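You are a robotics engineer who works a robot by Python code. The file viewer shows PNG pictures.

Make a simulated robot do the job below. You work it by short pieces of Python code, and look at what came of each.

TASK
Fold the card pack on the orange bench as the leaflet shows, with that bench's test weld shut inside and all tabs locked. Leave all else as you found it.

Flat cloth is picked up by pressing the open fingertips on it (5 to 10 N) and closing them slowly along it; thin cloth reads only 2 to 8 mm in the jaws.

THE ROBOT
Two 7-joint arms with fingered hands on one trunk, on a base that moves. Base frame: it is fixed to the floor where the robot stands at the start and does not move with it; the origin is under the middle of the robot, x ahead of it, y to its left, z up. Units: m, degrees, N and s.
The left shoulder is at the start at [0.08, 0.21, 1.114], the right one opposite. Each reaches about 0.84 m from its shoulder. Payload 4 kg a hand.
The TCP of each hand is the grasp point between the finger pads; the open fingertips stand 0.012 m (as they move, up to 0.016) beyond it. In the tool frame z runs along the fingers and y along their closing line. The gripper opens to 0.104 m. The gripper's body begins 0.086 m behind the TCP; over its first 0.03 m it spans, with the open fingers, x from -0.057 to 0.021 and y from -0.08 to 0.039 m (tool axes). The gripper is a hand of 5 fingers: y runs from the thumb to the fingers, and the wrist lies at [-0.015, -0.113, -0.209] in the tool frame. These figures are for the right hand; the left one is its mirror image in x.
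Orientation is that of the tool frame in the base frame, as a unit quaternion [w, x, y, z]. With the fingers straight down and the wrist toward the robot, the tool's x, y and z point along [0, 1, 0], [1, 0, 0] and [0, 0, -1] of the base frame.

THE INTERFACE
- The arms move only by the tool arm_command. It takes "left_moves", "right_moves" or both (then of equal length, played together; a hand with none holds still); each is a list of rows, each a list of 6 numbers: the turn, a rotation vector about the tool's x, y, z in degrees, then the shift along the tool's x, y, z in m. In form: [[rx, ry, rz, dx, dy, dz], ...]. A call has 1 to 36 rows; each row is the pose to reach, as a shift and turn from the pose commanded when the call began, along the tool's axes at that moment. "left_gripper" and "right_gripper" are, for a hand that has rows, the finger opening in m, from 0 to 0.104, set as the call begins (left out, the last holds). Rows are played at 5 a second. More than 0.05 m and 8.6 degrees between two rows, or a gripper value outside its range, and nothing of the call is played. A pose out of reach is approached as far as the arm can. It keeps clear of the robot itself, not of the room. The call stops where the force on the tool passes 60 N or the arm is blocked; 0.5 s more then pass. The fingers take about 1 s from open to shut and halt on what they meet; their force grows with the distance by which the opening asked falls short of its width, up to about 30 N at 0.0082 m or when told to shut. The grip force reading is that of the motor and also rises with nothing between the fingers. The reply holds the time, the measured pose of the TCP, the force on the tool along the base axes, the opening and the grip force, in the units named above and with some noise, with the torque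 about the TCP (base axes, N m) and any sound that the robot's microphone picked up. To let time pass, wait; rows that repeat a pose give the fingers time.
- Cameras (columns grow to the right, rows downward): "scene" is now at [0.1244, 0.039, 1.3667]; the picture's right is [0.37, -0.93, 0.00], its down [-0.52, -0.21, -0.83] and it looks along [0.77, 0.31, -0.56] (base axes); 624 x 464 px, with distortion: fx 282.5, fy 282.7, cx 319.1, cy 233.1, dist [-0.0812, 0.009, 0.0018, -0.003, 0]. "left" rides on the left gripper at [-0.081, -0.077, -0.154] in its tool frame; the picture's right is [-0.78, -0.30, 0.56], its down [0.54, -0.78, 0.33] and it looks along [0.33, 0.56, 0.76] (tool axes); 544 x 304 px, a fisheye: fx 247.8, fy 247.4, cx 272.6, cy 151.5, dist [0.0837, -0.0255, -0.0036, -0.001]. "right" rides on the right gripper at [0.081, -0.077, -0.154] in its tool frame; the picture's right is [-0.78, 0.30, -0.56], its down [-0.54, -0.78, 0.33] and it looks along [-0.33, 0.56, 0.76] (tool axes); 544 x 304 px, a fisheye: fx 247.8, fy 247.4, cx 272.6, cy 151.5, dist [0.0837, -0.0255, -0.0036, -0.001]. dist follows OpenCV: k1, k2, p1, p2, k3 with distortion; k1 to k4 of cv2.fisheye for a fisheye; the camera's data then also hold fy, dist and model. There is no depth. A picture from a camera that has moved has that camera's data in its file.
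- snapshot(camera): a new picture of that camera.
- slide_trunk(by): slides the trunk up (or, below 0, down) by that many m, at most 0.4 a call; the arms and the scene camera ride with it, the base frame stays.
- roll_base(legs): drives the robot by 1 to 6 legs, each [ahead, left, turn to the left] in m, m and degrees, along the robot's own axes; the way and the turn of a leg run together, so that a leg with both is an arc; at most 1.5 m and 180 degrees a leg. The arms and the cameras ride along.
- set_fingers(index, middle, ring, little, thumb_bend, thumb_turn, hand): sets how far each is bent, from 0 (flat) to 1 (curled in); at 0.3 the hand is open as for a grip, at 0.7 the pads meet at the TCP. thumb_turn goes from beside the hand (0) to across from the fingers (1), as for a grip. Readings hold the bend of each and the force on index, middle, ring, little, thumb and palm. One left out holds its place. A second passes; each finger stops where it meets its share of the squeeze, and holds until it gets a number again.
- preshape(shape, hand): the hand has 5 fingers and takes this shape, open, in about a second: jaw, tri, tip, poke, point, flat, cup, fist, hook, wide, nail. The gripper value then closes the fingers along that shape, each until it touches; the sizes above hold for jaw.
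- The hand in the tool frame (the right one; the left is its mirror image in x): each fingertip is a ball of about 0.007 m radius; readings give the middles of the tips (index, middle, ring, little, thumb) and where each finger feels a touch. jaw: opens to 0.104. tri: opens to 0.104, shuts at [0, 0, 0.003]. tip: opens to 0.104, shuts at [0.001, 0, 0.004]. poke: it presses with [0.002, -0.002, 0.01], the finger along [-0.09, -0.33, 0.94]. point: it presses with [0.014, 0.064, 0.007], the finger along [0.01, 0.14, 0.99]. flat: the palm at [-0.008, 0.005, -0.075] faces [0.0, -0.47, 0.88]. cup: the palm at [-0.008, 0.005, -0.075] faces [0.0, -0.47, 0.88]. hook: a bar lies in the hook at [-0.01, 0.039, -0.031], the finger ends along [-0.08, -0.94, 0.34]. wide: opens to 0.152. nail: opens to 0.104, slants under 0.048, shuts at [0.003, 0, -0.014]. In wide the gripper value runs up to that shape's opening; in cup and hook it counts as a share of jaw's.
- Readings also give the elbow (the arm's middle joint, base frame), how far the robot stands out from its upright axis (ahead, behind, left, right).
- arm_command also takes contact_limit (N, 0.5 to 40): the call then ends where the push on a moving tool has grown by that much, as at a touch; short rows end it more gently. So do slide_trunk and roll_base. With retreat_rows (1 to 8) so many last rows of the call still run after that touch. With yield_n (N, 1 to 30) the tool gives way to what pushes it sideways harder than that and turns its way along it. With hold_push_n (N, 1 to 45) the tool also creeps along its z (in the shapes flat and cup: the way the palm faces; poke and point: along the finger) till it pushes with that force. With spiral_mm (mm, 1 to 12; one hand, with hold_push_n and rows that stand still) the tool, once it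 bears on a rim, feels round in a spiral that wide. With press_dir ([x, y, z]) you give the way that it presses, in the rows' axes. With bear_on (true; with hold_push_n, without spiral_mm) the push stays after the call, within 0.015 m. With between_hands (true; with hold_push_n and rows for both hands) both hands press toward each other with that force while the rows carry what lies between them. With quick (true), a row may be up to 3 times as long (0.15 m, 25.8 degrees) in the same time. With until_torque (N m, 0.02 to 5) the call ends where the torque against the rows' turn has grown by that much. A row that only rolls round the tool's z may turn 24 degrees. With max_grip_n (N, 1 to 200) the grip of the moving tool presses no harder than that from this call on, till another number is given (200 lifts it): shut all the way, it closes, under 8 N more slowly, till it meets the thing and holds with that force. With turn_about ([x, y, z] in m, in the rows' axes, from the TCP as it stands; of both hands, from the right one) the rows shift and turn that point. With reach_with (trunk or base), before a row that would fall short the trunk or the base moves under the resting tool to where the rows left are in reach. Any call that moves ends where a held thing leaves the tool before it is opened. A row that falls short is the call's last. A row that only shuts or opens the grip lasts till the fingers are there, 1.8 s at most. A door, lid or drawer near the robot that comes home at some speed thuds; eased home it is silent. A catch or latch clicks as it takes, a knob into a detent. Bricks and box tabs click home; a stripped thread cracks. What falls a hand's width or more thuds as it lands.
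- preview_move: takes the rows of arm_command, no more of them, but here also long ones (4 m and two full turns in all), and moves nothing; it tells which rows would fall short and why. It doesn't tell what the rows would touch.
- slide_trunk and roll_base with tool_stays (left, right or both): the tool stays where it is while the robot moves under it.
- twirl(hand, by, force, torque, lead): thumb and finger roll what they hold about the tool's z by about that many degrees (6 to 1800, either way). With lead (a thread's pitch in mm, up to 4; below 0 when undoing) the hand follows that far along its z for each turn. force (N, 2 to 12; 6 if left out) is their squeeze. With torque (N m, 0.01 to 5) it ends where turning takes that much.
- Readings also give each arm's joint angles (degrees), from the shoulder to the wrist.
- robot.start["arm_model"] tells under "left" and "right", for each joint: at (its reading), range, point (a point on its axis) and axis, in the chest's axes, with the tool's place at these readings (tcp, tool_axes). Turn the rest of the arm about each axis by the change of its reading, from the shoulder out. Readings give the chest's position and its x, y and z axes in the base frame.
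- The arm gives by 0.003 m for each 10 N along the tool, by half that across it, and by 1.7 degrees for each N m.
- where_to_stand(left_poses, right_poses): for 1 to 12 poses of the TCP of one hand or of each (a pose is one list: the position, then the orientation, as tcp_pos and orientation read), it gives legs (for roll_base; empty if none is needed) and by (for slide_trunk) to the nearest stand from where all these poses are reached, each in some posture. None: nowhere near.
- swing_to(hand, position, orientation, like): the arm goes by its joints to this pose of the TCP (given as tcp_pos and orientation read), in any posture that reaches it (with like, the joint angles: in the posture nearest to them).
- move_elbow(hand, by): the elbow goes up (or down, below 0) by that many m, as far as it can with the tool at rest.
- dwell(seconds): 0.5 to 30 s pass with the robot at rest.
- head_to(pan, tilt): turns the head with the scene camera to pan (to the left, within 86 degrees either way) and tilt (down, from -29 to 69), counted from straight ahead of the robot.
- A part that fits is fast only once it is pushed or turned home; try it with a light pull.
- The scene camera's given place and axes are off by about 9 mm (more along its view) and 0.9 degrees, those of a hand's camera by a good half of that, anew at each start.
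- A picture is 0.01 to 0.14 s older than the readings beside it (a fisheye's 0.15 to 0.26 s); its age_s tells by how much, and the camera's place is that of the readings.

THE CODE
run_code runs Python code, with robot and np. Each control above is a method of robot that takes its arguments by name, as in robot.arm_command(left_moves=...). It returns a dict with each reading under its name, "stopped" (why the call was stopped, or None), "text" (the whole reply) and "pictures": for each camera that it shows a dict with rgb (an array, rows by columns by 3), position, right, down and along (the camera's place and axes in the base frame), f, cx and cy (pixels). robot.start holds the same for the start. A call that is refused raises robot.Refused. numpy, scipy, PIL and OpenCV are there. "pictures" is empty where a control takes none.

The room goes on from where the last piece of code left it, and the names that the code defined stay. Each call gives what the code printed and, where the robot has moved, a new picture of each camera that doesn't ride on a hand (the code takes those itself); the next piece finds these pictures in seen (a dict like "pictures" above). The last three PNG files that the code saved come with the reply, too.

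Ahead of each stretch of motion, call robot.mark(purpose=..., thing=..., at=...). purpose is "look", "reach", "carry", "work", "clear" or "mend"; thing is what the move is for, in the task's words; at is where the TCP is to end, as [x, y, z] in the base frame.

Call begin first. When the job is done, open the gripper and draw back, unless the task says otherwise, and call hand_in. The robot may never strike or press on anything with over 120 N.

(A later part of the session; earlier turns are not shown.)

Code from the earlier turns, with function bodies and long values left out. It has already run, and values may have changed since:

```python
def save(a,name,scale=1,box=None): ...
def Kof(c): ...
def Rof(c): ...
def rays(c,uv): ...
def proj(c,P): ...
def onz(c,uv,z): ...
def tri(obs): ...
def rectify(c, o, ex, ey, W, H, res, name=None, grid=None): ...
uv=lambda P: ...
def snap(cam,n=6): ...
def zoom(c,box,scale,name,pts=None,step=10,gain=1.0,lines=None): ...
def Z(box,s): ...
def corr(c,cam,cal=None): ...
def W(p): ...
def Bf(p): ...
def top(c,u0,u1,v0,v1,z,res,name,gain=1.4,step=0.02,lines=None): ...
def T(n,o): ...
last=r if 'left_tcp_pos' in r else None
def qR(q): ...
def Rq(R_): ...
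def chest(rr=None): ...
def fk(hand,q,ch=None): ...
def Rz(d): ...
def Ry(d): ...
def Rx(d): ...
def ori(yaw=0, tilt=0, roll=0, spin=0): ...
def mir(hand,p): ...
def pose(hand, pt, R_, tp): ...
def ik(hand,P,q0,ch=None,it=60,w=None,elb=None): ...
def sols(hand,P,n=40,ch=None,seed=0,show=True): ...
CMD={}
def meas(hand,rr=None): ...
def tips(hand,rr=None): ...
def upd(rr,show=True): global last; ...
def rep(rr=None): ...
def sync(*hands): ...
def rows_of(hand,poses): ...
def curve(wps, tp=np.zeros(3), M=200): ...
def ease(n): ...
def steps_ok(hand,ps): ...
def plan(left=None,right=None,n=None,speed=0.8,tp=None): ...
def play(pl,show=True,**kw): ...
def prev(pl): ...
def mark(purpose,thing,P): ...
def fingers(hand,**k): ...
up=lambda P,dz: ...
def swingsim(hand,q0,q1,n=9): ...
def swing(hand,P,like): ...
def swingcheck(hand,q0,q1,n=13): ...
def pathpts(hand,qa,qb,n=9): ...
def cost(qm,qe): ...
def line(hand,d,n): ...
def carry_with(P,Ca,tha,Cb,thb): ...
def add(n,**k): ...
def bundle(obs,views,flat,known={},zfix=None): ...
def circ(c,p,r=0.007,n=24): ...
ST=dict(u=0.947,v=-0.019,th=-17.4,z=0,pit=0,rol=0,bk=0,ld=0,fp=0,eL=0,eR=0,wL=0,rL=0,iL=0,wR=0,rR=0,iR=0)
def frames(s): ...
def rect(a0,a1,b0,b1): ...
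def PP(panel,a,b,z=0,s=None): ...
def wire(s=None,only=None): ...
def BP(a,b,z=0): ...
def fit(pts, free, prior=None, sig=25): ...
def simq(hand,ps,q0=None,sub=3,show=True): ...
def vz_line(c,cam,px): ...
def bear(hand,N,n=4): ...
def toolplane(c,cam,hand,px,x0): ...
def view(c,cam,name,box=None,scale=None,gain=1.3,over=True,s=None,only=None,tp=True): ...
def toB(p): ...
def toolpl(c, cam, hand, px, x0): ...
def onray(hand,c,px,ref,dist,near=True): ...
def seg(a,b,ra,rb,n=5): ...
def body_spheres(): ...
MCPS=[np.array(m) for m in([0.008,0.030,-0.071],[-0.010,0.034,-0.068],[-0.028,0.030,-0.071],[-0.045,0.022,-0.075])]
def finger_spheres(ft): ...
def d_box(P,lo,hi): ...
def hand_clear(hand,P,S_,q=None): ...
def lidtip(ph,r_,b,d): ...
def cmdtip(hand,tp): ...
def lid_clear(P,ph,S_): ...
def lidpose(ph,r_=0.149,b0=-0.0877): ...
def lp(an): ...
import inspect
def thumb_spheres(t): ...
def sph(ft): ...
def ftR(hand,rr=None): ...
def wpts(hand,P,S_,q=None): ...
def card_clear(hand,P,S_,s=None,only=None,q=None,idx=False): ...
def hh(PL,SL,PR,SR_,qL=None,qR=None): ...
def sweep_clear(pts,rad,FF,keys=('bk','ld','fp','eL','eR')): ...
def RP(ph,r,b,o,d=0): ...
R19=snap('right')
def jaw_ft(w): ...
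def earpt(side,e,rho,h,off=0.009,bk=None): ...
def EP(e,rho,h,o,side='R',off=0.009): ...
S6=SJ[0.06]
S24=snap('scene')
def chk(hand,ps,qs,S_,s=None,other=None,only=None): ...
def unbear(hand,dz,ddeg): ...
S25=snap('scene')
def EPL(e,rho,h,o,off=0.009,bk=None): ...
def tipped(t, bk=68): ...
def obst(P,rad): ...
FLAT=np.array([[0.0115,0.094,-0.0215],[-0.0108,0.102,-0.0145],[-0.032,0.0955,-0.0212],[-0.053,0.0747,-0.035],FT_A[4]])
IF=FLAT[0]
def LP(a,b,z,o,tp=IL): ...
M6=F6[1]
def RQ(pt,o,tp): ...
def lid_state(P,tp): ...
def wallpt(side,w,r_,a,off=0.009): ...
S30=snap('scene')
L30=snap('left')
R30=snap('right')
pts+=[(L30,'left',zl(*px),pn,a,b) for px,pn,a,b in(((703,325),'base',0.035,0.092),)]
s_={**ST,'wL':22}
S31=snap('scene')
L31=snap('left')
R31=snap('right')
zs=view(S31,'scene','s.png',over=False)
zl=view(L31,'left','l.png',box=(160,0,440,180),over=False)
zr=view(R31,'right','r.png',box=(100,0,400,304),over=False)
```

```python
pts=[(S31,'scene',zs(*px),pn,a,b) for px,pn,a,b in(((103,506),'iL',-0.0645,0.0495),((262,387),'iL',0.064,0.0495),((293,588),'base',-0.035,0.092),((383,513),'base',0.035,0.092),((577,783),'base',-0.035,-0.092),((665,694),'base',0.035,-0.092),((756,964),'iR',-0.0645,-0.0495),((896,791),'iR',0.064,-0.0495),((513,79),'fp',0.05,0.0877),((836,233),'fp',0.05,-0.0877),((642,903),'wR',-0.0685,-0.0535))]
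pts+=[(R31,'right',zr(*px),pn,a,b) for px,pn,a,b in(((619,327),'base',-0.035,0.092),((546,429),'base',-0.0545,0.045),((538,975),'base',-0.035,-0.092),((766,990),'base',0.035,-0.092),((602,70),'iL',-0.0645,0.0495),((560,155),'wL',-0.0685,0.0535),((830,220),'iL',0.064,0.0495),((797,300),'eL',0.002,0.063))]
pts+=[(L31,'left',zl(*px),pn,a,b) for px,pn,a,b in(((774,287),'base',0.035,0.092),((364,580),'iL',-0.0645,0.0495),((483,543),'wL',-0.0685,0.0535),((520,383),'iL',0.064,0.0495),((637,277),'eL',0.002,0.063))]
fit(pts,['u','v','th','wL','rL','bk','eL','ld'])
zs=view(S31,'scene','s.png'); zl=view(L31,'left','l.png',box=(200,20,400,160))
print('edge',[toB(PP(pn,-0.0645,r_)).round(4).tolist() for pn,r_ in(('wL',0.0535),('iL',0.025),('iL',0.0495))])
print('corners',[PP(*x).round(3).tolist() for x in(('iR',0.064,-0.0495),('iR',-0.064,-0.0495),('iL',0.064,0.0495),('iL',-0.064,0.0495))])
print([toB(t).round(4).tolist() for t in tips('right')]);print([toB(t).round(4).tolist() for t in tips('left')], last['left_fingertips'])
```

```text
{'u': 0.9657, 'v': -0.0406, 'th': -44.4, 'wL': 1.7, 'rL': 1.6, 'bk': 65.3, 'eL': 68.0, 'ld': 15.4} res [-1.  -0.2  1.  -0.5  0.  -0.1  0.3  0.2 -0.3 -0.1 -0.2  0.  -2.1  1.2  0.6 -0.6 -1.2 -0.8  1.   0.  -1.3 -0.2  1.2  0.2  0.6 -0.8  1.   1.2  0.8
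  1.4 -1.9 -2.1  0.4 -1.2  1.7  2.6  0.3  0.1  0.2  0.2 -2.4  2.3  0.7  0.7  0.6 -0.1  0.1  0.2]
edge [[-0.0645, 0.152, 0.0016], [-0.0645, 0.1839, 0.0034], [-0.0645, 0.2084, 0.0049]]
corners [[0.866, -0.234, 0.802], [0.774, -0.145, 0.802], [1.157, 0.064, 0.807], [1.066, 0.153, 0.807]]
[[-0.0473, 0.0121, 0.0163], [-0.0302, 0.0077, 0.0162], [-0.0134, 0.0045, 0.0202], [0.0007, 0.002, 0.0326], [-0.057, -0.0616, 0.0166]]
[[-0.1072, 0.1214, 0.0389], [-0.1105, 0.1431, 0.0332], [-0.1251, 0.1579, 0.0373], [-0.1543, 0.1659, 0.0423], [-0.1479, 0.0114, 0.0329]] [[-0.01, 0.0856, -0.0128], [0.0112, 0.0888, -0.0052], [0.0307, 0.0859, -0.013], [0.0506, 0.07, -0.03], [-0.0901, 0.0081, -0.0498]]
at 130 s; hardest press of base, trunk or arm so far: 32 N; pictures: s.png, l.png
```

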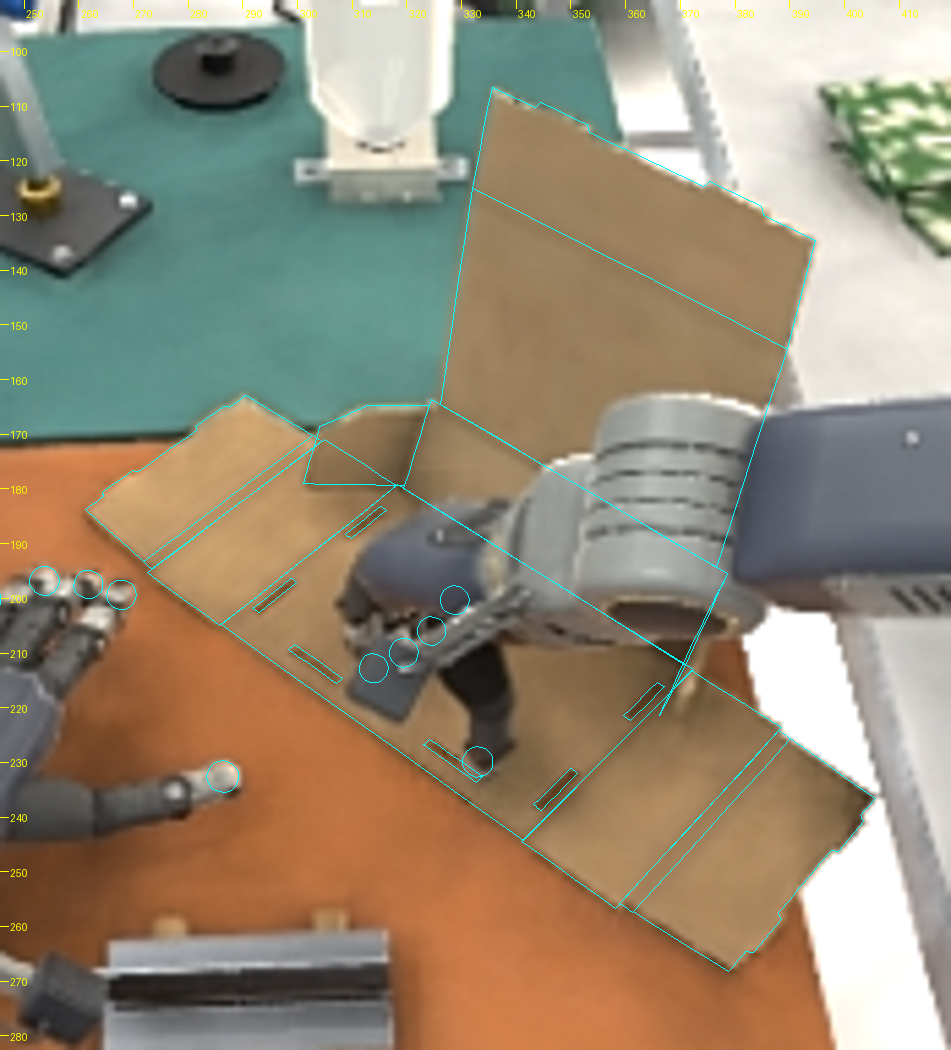

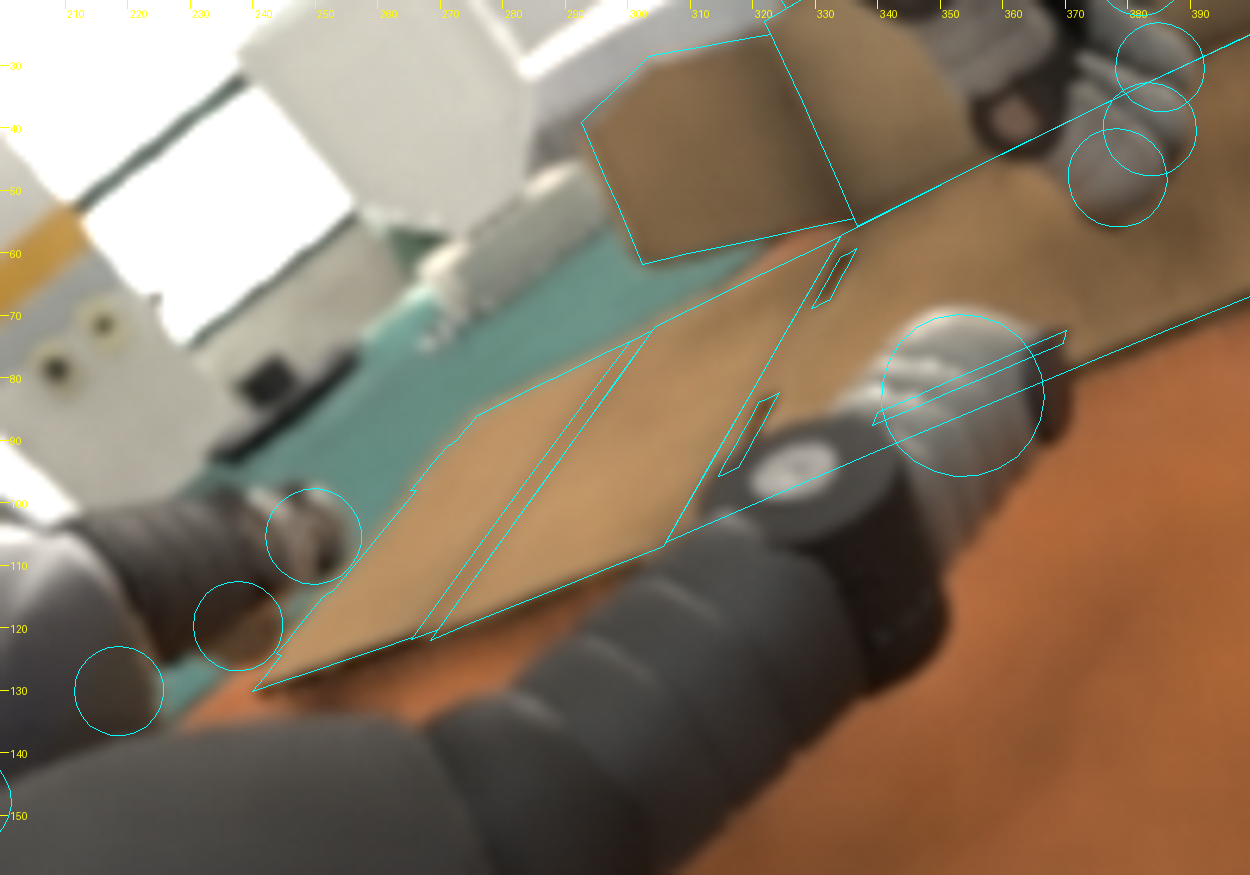

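```python
s_t={**tipped(20,63)}; s_f=dict(wL=28,eL=75)
FLAT[0]=[0.0115,0.094,-0.0215]; SLf=sph(FLAT)
rng=np.random.default_rng(2); res=[]; Ft=frames({**ST,**s_t}); Ff=frames({**ST,**s_f})
for i in range(4000):
    a,b,yaw,tilt,roll=rng.uniform([-0.04,0.14,-38,12,-16],[-0.01,0.185,-15,30,0])
    P=pose('left',BP(a,b,0.0),ori(yaw,tilt,roll),IF); pts,rad=wpts('left',P,SLf); dz=0.8003+0.004-(pts[:,2]-rad).min(); pts[:,2]+=dz; o=obst(pts,rad)
    ct=sweep_clear(pts,rad,[Ft],('base','wL','rL','iL')); cb=sweep_clear(pts[-11:],rad[-11:],[Ff],('base','wL'))
    res.append((min(ct+0.006,cb,o['leaf'],o['weld']),a,b,yaw,tilt,roll,dz,ct,cb,o['leaf'],o['weld']))
res=np.array(res); ok=res[res[:,0]>0.008]; ok=ok[np.argsort(-ok[:,1])]
np.set_printoptions(suppress=True,linewidth=160); print(len(ok)); print(ok[:14].round(3))
```

```text
31
[[  0.008  -0.026   0.144 -16.133  24.685  -9.756   0.016   0.002   0.011   0.021   0.037]
 [  0.008  -0.027   0.143 -18.433  25.441 -10.468   0.017   0.002   0.013   0.015   0.035]
 [  0.009  -0.028   0.143 -17.329  25.093  -9.915   0.016   0.003   0.012   0.018   0.035]
 [  0.01   -0.03    0.142 -19.663  27.136 -10.835   0.018   0.004   0.014   0.012   0.029]
 [  0.009  -0.03    0.142 -16.331  29.47  -12.34    0.02    0.003   0.012   0.02    0.024]
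 [  0.01   -0.032   0.146 -16.118  23.41   -8.538   0.015   0.004   0.012   0.016   0.038]
 [  0.009  -0.032   0.15  -18.507  20.591  -4.1     0.014   0.003   0.012   0.009   0.045]
 [  0.011  -0.033   0.149 -16.298  27.411 -10.635   0.018   0.005   0.011   0.013   0.029]
 [  0.009  -0.033   0.141 -18.542  24.731  -3.296   0.017   0.003   0.009   0.015   0.026]
 [  0.01   -0.034   0.149 -17.254  22.855  -7.517   0.015   0.005   0.013   0.01    0.04 ]
 [  0.01   -0.034   0.142 -19.316  23.096  -1.268   0.016   0.004   0.01    0.014   0.029]
 [  0.008  -0.035   0.155 -15.94   25.863  -7.71    0.016   0.007   0.009   0.008   0.032]
 [  0.012  -0.035   0.14  -18.448  22.947  -5.231   0.014   0.006   0.012   0.014   0.032]
 [  0.009  -0.035   0.141 -16.71   26.505  -5.966   0.019   0.004   0.009   0.017   0.023]]
at 130 s; hardest press of base, trunk or arm so far: 32 N; pictures: none, as the robot has not moved
```

```python
mark('mend','left side wall of the card pack: the wing slipped off the fingers, flatten the hand to go under it again',CMD['left'])
rr=upd(robot.preshape(shape='flat',hand='left')); print(rr['left_bend'],rr['left_fingertips'])
S32=snap('scene'); L32=snap('left'); R32=snap('right')
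zs=view(S32,'scene','s.png',box=(200,150,360,290)); zl=view(L32,'left','l.png',box=(0,0,544,304)); zr=view(R32,'right','r.png',box=(60,0,330,150))
```

```text
t 130.5 stopped: None
  > hardest press of base, trunk or arm so far: 32 N
  > stops so far: 1
left [0.9151 0.1489 0.7852] err [0.1 0.2 1.2] 0.3deg F [ 0.1  0.9 -0.2] ff [0.0, 0.1, 0.0, 0.0, 0.0, 0.0] q [77, 27, -104, 89, 6, -15, 24] elb [0.45 0.37 0.92]
right [ 0.9124 -0.0243  0.8223] err [ 0.1 -0.2 -1. ] 0.5deg F [ 0.4 -0.1  0.2] ff [0.0, 0.0, 0.0, 0.1, 0.1, 0.0] q [25, 86, -118, 83, 58, -31, 49] elb [ 0.71 -0.34  1.17]
[0.0, 0.02, 0.01, 0.03, 0.34, 0.06] [[-0.0109, 0.0969, -0.0241], [0.0113, 0.1033, -0.0175], [0.0329, 0.0979, -0.0234], [0.0536, 0.0731, -0.0334], [-0.0458, 0.0549, -0.048]]
at 130 s; hardest press of base, trunk or arm so far: 32 N; pictures: scene, s.png, l.png, r.png
```

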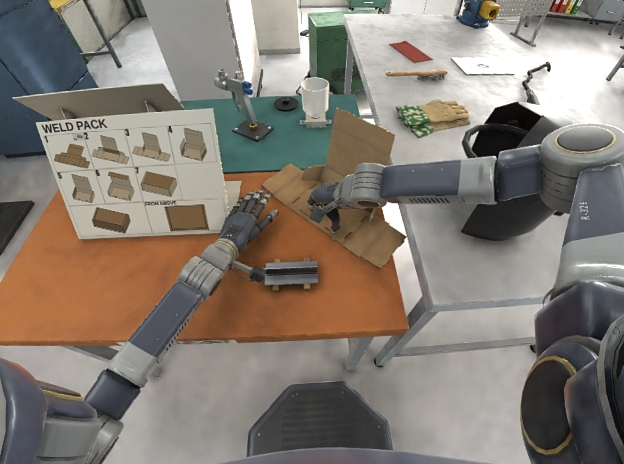

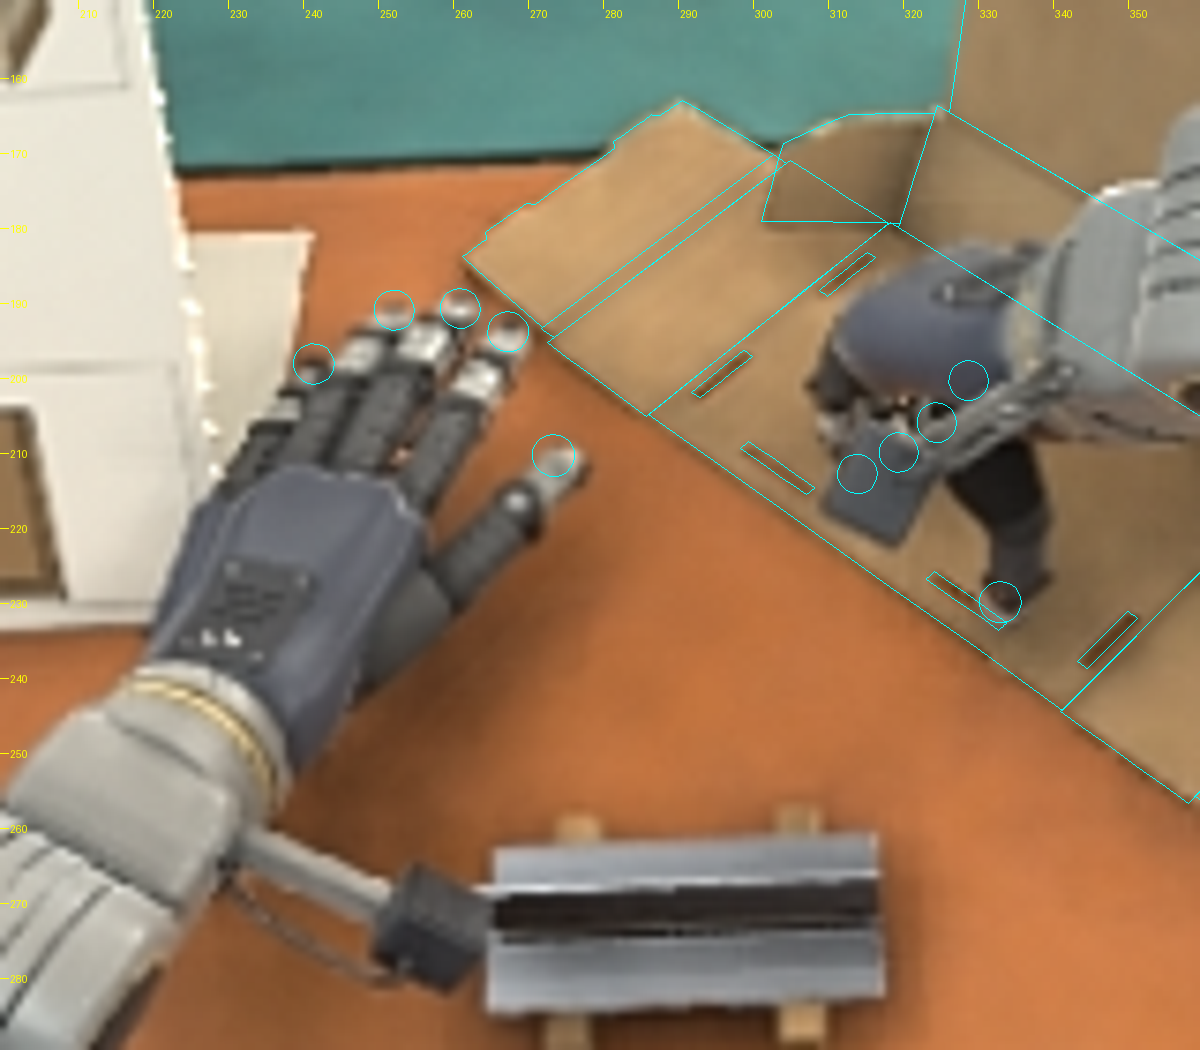

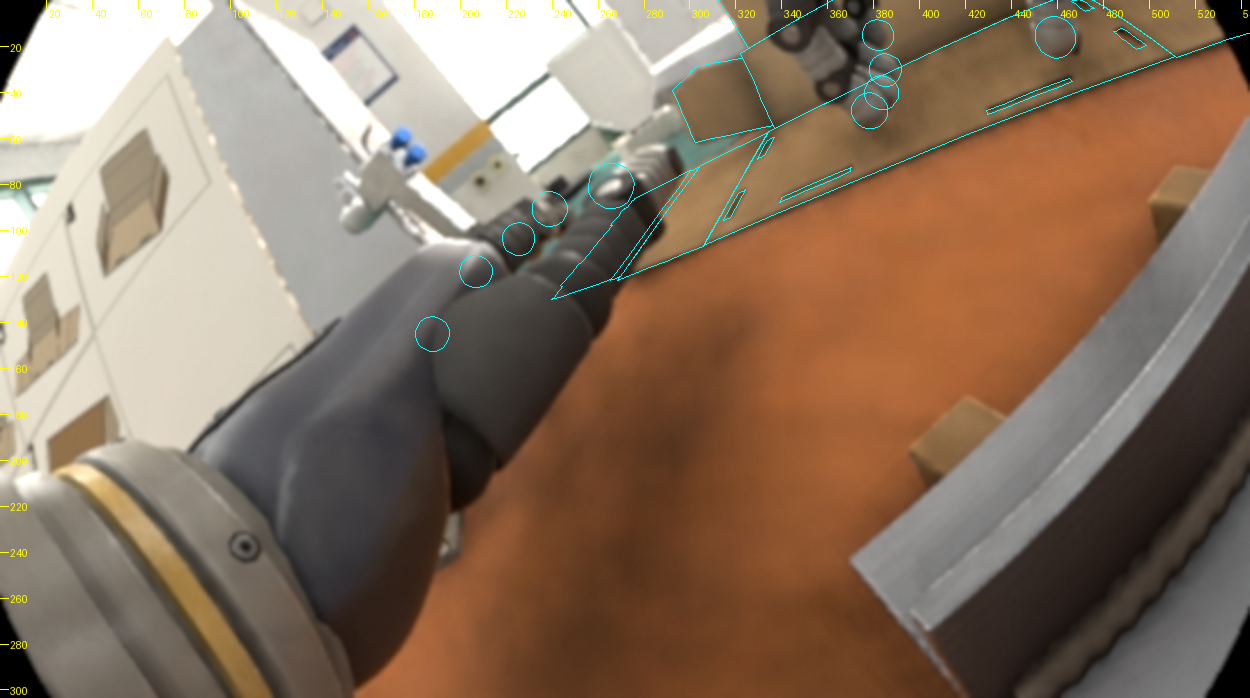

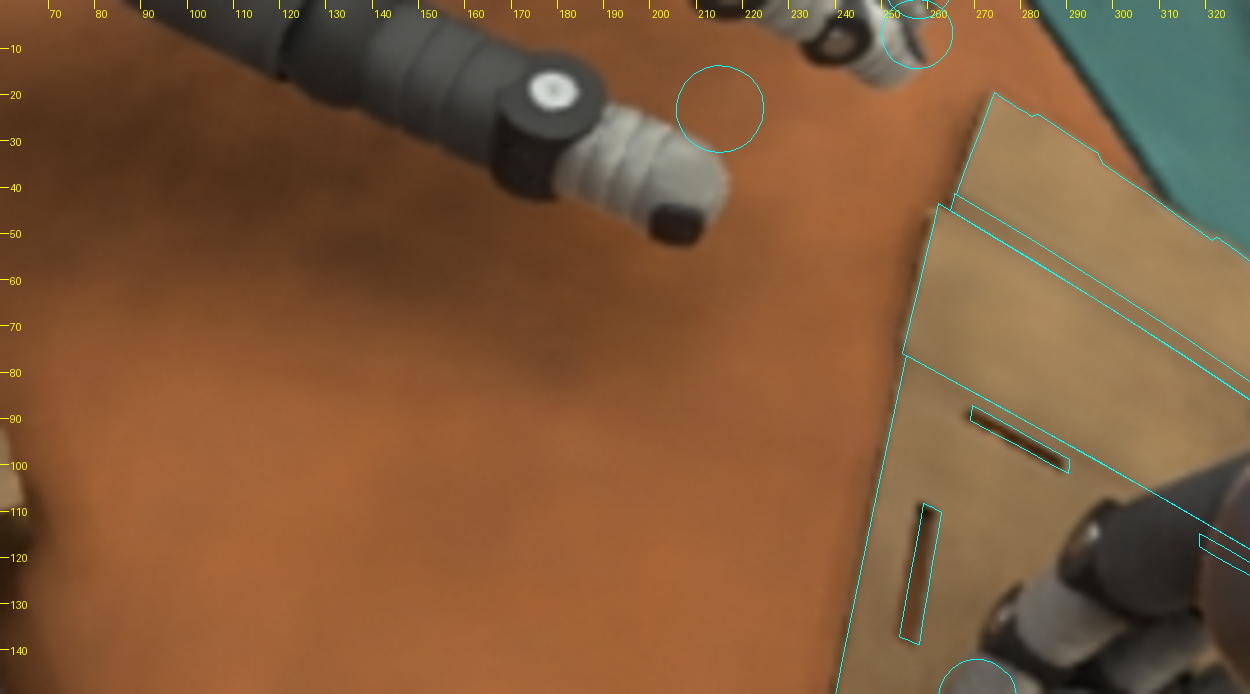

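```python
FL2=np.array([[0.011,0.097,-0.024],[-0.0113,0.1033,-0.0175],[-0.033,0.098,-0.0234],[-0.0536,0.073,-0.0334],[0.044,0.057,-0.048]])
def sph_flat(ft):
    S_=body_spheres()
    for m,t in zip(MCPS,ft[:4]):
        k=(m+t)/2+np.array([0,0.003,-0.004]); S_+=seg(m,k,0.0095,0.0088,4)+seg(k,t,0.0088,0.007,4)
    c=np.array([0.018,-0.028,-0.095]); t=ft[4]; d=t-c
    return S_+seg(t,c+d*0.78,0.008,0.0105,3)+seg(c+d*0.78,c+d*0.46,0.0105,0.012,4)+seg(c+d*0.46,c,0.016,0.021,4)
SF=sph_flat(FL2); IF=FL2[0]
print('now',hand_clear('left',meas('left'),SF,last['left_joint angles']))
rng=np.random.default_rng(2); res=[]
for i in range(5000):
    a,b,yaw,tilt,roll=rng.uniform([-0.04,0.15,-32,15,-8],[-0.005,0.205,0,30,8])
    P=pose('left',BP(a,b,0.0),ori(yaw,tilt,roll),IF); pts,rad=wpts('left',P,SF); dz=0.8003+0.004-(pts[:,2]-rad).min(); pts[:,2]+=dz; o=obst(pts,rad)
    ct=sweep_clear(pts,rad,[Ft],('base','wL','rL','iL')); cb=sweep_clear(pts[-11:],rad[-11:],[Ff],('base','wL'))
    res.append((min(ct+0.006,cb,o['leaf'],o['weld']),a,b,yaw,tilt,roll,dz,ct,cb,o['leaf'],o['weld']))
res=np.array(res); ok=res[res[:,0]>0.007]; ok=ok[np.argsort(-(ok[:,1]+ok[:,2]))]
print(len(ok)); print(ok[:14].round(3))
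```

```text
now {'bench': 0.0303, 'slab': 0.3263, 'helm': 0.4435, 'leaf': 0.0062, 'weld': 0.0265}
382
[[  0.007  -0.009   0.161 -18.43   26.199  -6.69    0.019   0.001   0.009   0.014   0.043]
 [  0.007  -0.011   0.163 -10.506  27.491  -5.812   0.018   0.001   0.008   0.033   0.031]
 [  0.007  -0.019   0.169 -14.383  22.865  -7.003   0.017   0.002   0.007   0.013   0.054]
 [  0.007  -0.011   0.161  -9.895  28.698  -4.052   0.02    0.001   0.009   0.037   0.024]
 [  0.007  -0.011   0.16   -8.53   28.299  -0.365   0.02    0.001   0.008   0.042   0.021]
 [  0.007  -0.006   0.155 -10.838  26.825   1.395   0.016   0.002   0.007   0.044   0.026]
 [  0.007  -0.019   0.168 -10.757  23.522  -5.962   0.017   0.003   0.007   0.023   0.05 ]
 [  0.007  -0.011   0.16  -20.022  28.571  -6.668   0.02    0.001   0.007   0.012   0.033]
 [  0.008  -0.012   0.16  -20.813  23.745  -5.763   0.016   0.003   0.008   0.011   0.048]
 [  0.008  -0.008   0.156 -23.854  21.095  -5.131   0.015   0.002   0.009   0.009   0.057]
 [  0.009  -0.011   0.158 -13.332  23.761  -4.456   0.015   0.003   0.009   0.03    0.045]
 [  0.007  -0.01    0.157 -13.183  22.715  -1.53    0.013   0.004   0.007   0.033   0.044]
 [  0.008  -0.017   0.164  -9.464  28.755  -5.898   0.02    0.002   0.008   0.031   0.026]
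 [  0.007  -0.017   0.163 -14.439  24.115  -7.333   0.018   0.001   0.011   0.019   0.05 ]]
at 130 s; hardest press of base, trunk or arm so far: 32 N; pictures: none, as the robot has not moved
```

```python
oL=(-20,26,-3)
def LF(a,b,z,o=oL): return pose('left',BP(a,b,z),ori(*o),IF)
fw=np.array([np.cos(np.radians(oL[0]-ST['th'])),np.sin(np.radians(oL[0]-ST['th']))])
Lin=LF(-0.027,0.163,0.0175); Lpre=LF(-0.027-fw[0]*0.063,0.163-fw[1]*0.063-0.004,0.0185)
for P in(Lpre,Lin):
    q,_=ik('left',P,last['left_joint angles']); print(hand_clear('left',P,SF,q),card_clear('left',P,SF,s_t,('base','wL','iL'),idx=True),q.round(),[toB(P[0]+P[1]@mir('left',t)).round(3).tolist() for t in FL2])
sync()
Rw=[up(meas('right'),0.035),RQ(lidtip(84,0.135,0.01,-0.016),(12,26,0),M6),RQ(lidtip(68,0.14,0.012,-0.016),(2,34,0),M6),RQ(lidtip(52,0.139,0.014,-0.016),(-3,34,0),M6)]
pl=plan(right=Rw,speed=0.55,tp=M6); n=len(pl['right']); pll=plan(left=[Lpre],n=6,tp=IF)['left']; pl['left']=pll+[pll[-1]]*(n-6)
qs=simq('right',pl['right'],show=False)
chk('right',pl['right'],qs,S6,None,(Lpre,SF,last['left_joint angles']),only=('base','eL','eR','wR'))
for t in(14,17,20,23): print(t,card_clear('right',Rw[-1],S6,tipped(t,63),('bk','ld','eR','eL'),idx=True))
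chk('left',pll,simq('left',pll,show=False),SF)
```

```text
{'bench': 0.0081, 'slab': 0.3216, 'helm': 0.4488, 'leaf': -0.0008, 'weld': 0.0073} {'base': (0.0425, 30), 'wL': (0.029, 30), 'iL': (0.0356, 38)} [ 64.  33. -98.  81.  13. -17.  26.] [[-0.084, 0.133, 0.018], [-0.086, 0.157, 0.014], [-0.101, 0.173, 0.016], [-0.134, 0.181, 0.013], [-0.113, 0.084, 0.024]]
{'bench': 0.0071, 'slab': 0.3029, 'helm': 0.4305, 'leaf': 0.0007, 'weld': 0.0345} {'base': (0.016, 55), 'wL': (0.0086, 26), 'iL': (0.009, 29)} [ 43.  38. -83.  68.  16. -15.  28.] [[-0.027, 0.163, 0.017], [-0.028, 0.187, 0.013], [-0.044, 0.203, 0.015], [-0.077, 0.211, 0.012], [-0.056, 0.114, 0.023]]
  base 0.0251 bench 0.0272 hh 0.0822 [25, 88, -117, 84, 61, -32, 48] 
  base 0.0469 bench 0.049 hh 0.0877 [26, 91, -116, 87, 61, -33, 49] 
  base 0.0598 bench 0.0619 hh 0.0968 [28, 91, -114, 90, 52, -36, 58] 
  base 0.0717 bench 0.0738 hh 0.1109 [30, 90, -112, 93, 45, -38, 65] 
  base 0.0821 bench 0.0842 hh 0.128 [32, 89, -110, 94, 38, -40, 69] 
  eR 0.08 bench 0.0925 hh 0.1465 [34, 87, -109, 95, 32, -42, 73] 
  eR 0.0755 bench 0.098 hh 0.1647 [36, 85, -107, 95, 26, -43, 76] 
  eR 0.073 bench 0.1002 hh 0.1776 [37, 82, -106, 95, 19, -44, 80] 
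  eR 0.0724 bench 0.0983 hh 0.1824 [38, 79, -105, 94, 12, -46, 83] 
  eR 0.0727 bench 0.0949 hh 0.1808 [37, 76, -104, 92, 5, -49, 86] 
  eR 0.0737 bench 0.0916 hh 0.1755 [36, 73, -103, 91, -1, -52, 89] 
  eR 0.076 bench 0.0885 hh 0.1753 [35, 71, -103, 88, -5, -54, 92] 
  eR 0.0744 bench 0.0796 hh 0.1807 [33, 70, -102, 83, -6, -54, 93] 
  base 0.0725 bench 0.0725 hh 0.1843 [32, 69, -102, 80, -6, -53, 94] 
14 {'bk': (0.0337, 55), 'ld': (-0.007, 38), 'eL': (0.1027, 30), 'eR': (0.0733, 62)}
17 {'bk': (0.0363, 55), 'ld': (-0.0065, 46), 'eL': (0.1031, 30), 'eR': (0.0734, 62)}
20 {'bk': (0.0389, 55), 'ld': (0.0013, 46), 'eL': (0.1033, 30), 'eR': (0.0738, 62)}
23 {'bk': (0.0416, 55), 'ld': (0.0091, 46), 'eL': (0.1034, 30), 'eR': (0.0744, 62)}
  wL 0.0506 leaf 0.0066 hh  [75, 28, -102, 88, 7, -15, 25] 
  wL 0.0422 leaf 0.0029 hh  [72, 29, -101, 87, 8, -16, 25] 
  wL 0.034 leaf 0.0038 hh  [70, 30, -100, 85, 9, -16, 26] 
  wL 0.0259 leaf 0.0018 hh  [67, 32, -99, 84, 11, -16, 26] 
  wL 0.0182 leaf -0.0012 hh  [65, 33, -98, 82, 12, -16, 27] 
  wL 0.0149 leaf -0.0008 hh  [64, 34, -98, 81, 13, -17, 27]
at 130 s; hardest press of base, trunk or arm so far: 32 N; pictures: none, as the robot has not moved
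```

```python
oL=(-15,24,-3); fw=np.array([np.cos(np.radians(oL[0]-ST['th'])),np.sin(np.radians(oL[0]-ST['th']))])
Lin=LF(-0.025,0.163,0.015,oL); Lpre=LF(-0.025-fw[0]*0.067,0.163-fw[1]*0.067-0.002,0.017,oL)
ok=True
for P in(Lpre,Lin):
    q,_=ik('left',P,last['left_joint angles']); hc=hand_clear('left',P,SF,q); print(hc,card_clear('left',P,SF,s_t,('base','wL','iL'),idx=True),q.round(),[toB(P[0]+P[1]@mir('left',t)).round(3).tolist() for t in FL2]); ok&=hc['leaf']>0.006 and hc['weld']>0.007
Rw[-1]=RQ(lidtip(52.5,0.139,0.014,-0.016),(-3,34,0),M6)
pl=plan(right=Rw,speed=0.55,tp=M6); n=len(pl['right']); pll=plan(left=[Lpre],n=6,tp=IF)['left']; pl['left']=pll+[pll[-1]]*(n-6)
if ok:
    mark('mend','card pack: tip it back by the lid again so that the left fingers can get under the left wing',Rw[-1])
    play(pl)
    S33=snap('scene'); L33=snap('left'); s_={**ST,**tipped(19,63)}
    zs=view(S33,'scene','s.png',s=s_); zl=view(L33,'left','l.png',box=(160,0,440,180),s=s_)
```

```text
{'bench': 0.0075, 'slab': 0.3108, 'helm': 0.4311, 'leaf': 0.0106, 'weld': 0.0133} {'base': (0.0396, 30), 'wL': (0.0294, 30), 'iL': (0.0383, 38)} [ 64.  24. -92.  85.   6. -25.  25.] [[-0.083, 0.128, 0.017], [-0.087, 0.152, 0.012], [-0.104, 0.167, 0.015], [-0.137, 0.172, 0.012], [-0.108, 0.077, 0.024]]
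{'bench': 0.0055, 'slab': 0.2947, 'helm': 0.4086, 'leaf': 0.0134, 'weld': 0.0401} {'base': (0.0133, 56), 'wL': (0.0083, 26), 'iL': (0.0101, 29)} [ 39.  31. -73.  70.   7. -22.  30.] [[-0.025, 0.163, 0.015], [-0.029, 0.186, 0.01], [-0.046, 0.202, 0.013], [-0.079, 0.207, 0.01], [-0.049, 0.112, 0.022]]
t 133.8 stopped: None
  > left joints allow a turn about the tool's z of: [320.0, -170.0]
  > right joints allow a turn about the tool's z of: [140.0, -350.0]
  > hardest press of base, trunk or arm so far: 32 N
  > stops so far: 1
left [0.9211 0.1364 0.7553] err [-0.5 -0.9 -2.2] 0.3deg F [ 1.3  0.4 -0.1] ff [0.0, 0.0, 0.1, 0.0, 0.0, 0.0] q [65, 24, -93, 85, 5, -24, 26] elb [0.47 0.35 0.91]
right [ 1.0428 -0.1151  0.9042] err [ 0.5  0.2 -0.7] 0.3deg F [-0.4 -0.5 -0.5] ff [0.0, 0.0, 0.1, 0.0, 0.1, 0.0] q [33, 69, -102, 81, -6, -54, 94] elb [ 0.67 -0.36  1.08]
at 134 s; hardest press of base, trunk or arm so far: 32 N; pictures: scene, s.png, l.png
```

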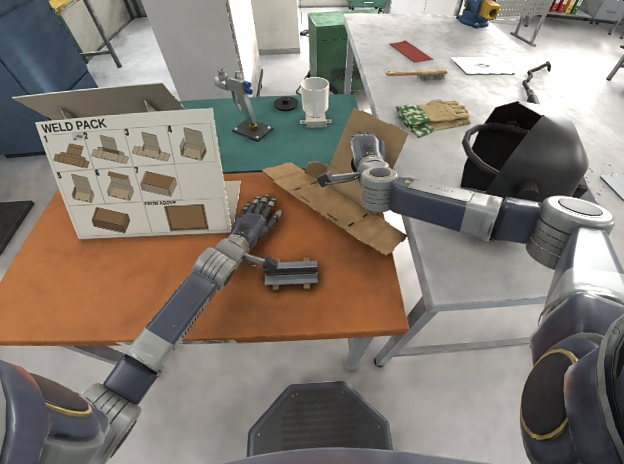

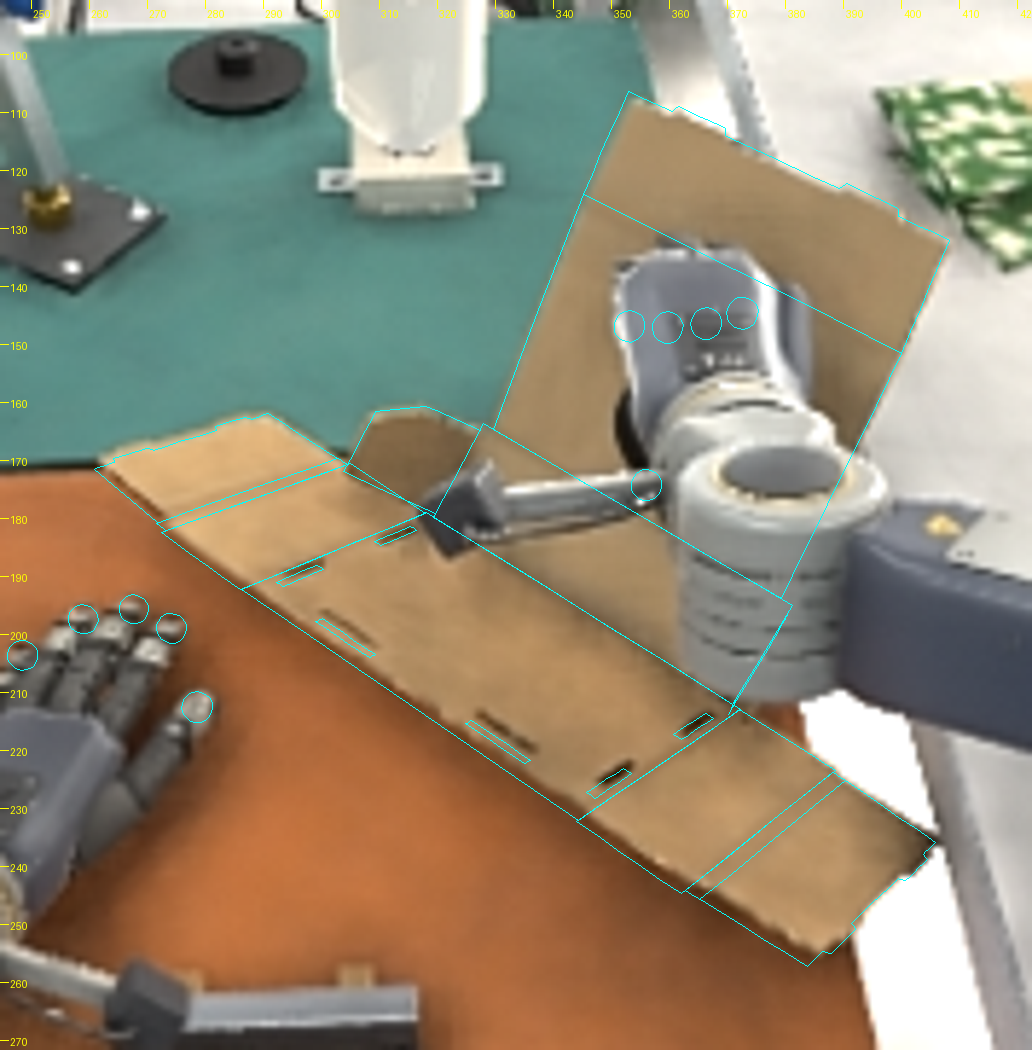

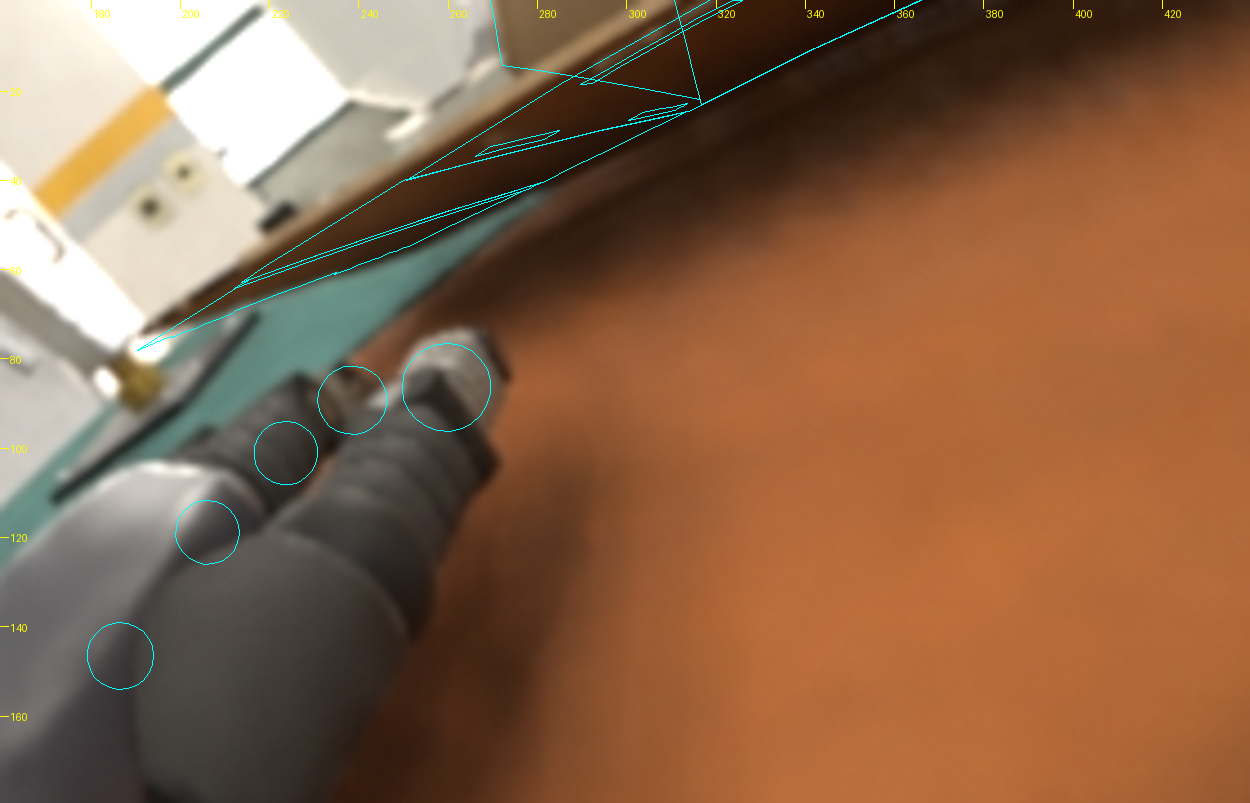

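```python
s_t=tipped(21,64)
def need_theta(P,S_,side='L'):
    hand='left' if side=='L' else 'right'
    for th_ in range(10,100,2):
        c=card_clear(hand,P,S_,{'w'+side:th_,'r'+side:0},('w'+side,'r'+side,'i'+side),idx=True); k=min(c,key=lambda k:c[k][0])
        pts,rad=wpts(hand,P,S_); F=frames({**ST,'w'+side:th_})['w'+side]; ql=(pts-F[0])@F[1]
        above=((ql[:,2]>0)&(np.abs(ql[:,0])<0.066)&(np.abs(ql[:,1])<0.11)).any()
        if c[k][0]>0 and not above: return th_,c[k][1]
for o,a,b in(((-15,24,-3),-0.025,0.163),((-10,24,5),-0.03,0.174),((-8,24,5),-0.03,0.18),((-8,22,8),-0.03,0.182),((-4,22,8),-0.03,0.188),((-4,24,5),-0.035,0.19),((0,22,7),-0.03,0.195)):
    P=LF(a,b,0,o); pts,rad=wpts('left',P,SF); P=up(P,0.8003+0.004-(pts[:,2]-rad).min()); q,_=ik('left',P,last['left_joint angles']); hc=hand_clear('left',P,SF,q)
    print(o,a,b,hc['leaf'],hc['weld'],min(card_clear('left',P,SF,s_t).values()),need_theta(P,SF),[toB(P[0]+P[1]@mir('left',FL2[i])).round(3).tolist() for i in(0,4)],q.round())
```

```text
(-15, 24, -3) -0.025 0.163 0.0134 0.0389 0.012 None [[-0.025, 0.163, 0.013], [-0.049, 0.112, 0.021]] [ 39.  32. -74.  70.   7. -22.  32.]
(-10, 24, 5) -0.03 0.174 0.0179 0.0276 0.0158 (84, 57) [[-0.03, 0.174, 0.01], [-0.049, 0.12, 0.013]] [ 33.  27. -65.  71. -12. -29.  37.]
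(-8, 24, 5) -0.03 0.18 0.0186 0.03 0.0158 (70, 57) [[-0.03, 0.18, 0.01], [-0.047, 0.126, 0.013]] [ 31.  27. -62.  70. -15. -30.  39.]
(-8, 22, 8) -0.03 0.182 0.0198 0.0339 0.0151 (68, 59) [[-0.03, 0.182, 0.009], [-0.047, 0.128, 0.012]] [ 30.  29. -64.  71. -14. -34.  38.]
(-4, 22, 8) -0.03 0.188 0.0257 0.0383 0.0147 (70, 59) [[-0.03, 0.188, 0.009], [-0.043, 0.132, 0.012]] [ 26.  29. -61.  70. -19. -38.  44.]
(-4, 24, 5) -0.035 0.19 0.0182 0.0337 0.0174 (56, 59) [[-0.035, 0.19, 0.01], [-0.049, 0.135, 0.013]] [ 28.  26. -59.  70. -20. -33.  45.]
(0, 22, 7) -0.03 0.195 0.0241 0.0401 0.0141 (70, 60) [[-0.03, 0.195, 0.01], [-0.039, 0.139, 0.013]] [ 23.  29. -59.  68. -23. -41.  51.]
at 134 s; hardest press of base, trunk or arm so far: 32 N; pictures: none, as the robot has not moved
```

```python
oL=(-20,26,-1)
P=LF(-0.045,0.148,0,oL); pts,rad=wpts('left',P,SF); Lin=up(P,0.8003+0.0045-(pts[:,2]-rad).min()); q,_=ik('left',Lin,last['left_joint angles']); hc=hand_clear('left',Lin,SF,q)
print(hc,min(card_clear('left',Lin,SF,s_t).values()),need_theta(Lin,SF),[toB(Lin[0]+Lin[1]@mir('left',FL2[i])).round(3).tolist() for i in range(5)],q.round())
if hc['leaf']>0.005:
    pl=plan(left=[Lin],n=4,tp=IF); mark('mend','left side wall of the card pack: flat fingers under the wing',Lin); play(pl)
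    print([toB(t).round(4).tolist() for t in tips('left')])
    S34=snap('scene'); zs=view(S34,'scene','s.png',s={**ST,**s_t})
```

```text
{'bench': 0.0045, 'slab': 0.3046, 'helm': 0.4321, 'leaf': -0.0005, 'weld': 0.0118} 0.0195 (42, 28) [[-0.045, 0.148, 0.014], [-0.046, 0.172, 0.011], [-0.062, 0.189, 0.013], [-0.095, 0.196, 0.011], [-0.074, 0.099, 0.019]] [ 49.  34. -86.  73.  12. -17.  26.]
at 134 s; hardest press of base, trunk or arm so far: 32 N; pictures: none, as the robot has not moved
```

```python
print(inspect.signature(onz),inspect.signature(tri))
pts,rad=wpts('left',Lin,SF); d=np.maximum(0.215-pts[:,1],(0.903+(pts[:,2]-0.80)*0.615-pts[:,0])*0.852)-rad
for i in np.argsort(d)[:4]: print(i,pts[i].round(3),rad[i],d[i].round(4))
cs=corr(S25,'scene'); ln=[proj(cs,W(np.array([[0.903,0.5,0.80],[0.903,0.215,0.80],[1.06,0.215,1.055]])))]
zoom(corr(S24,'scene'),(170,90,260,250),6,'s.png',gain=1.0,lines=ln,step=10)
cr=corr(R19,'right'); zoom(cr,(20,0,230,170),5,'r.png',gain=1.1,lines=[proj(cr,W(np.linspace([0.903,0.215,0.80],[1.06,0.215,1.055],8)))],step=10)
zoom(cs,(170,170,260,250),10,'l.png',gain=1.0,lines=ln,step=10)
```

```text
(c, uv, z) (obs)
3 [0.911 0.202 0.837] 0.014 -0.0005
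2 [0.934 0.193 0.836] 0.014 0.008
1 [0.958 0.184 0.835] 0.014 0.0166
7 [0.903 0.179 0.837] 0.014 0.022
at 134 s; hardest press of base, trunk or arm so far: 32 N; pictures: s.png, r.png, l.png
```

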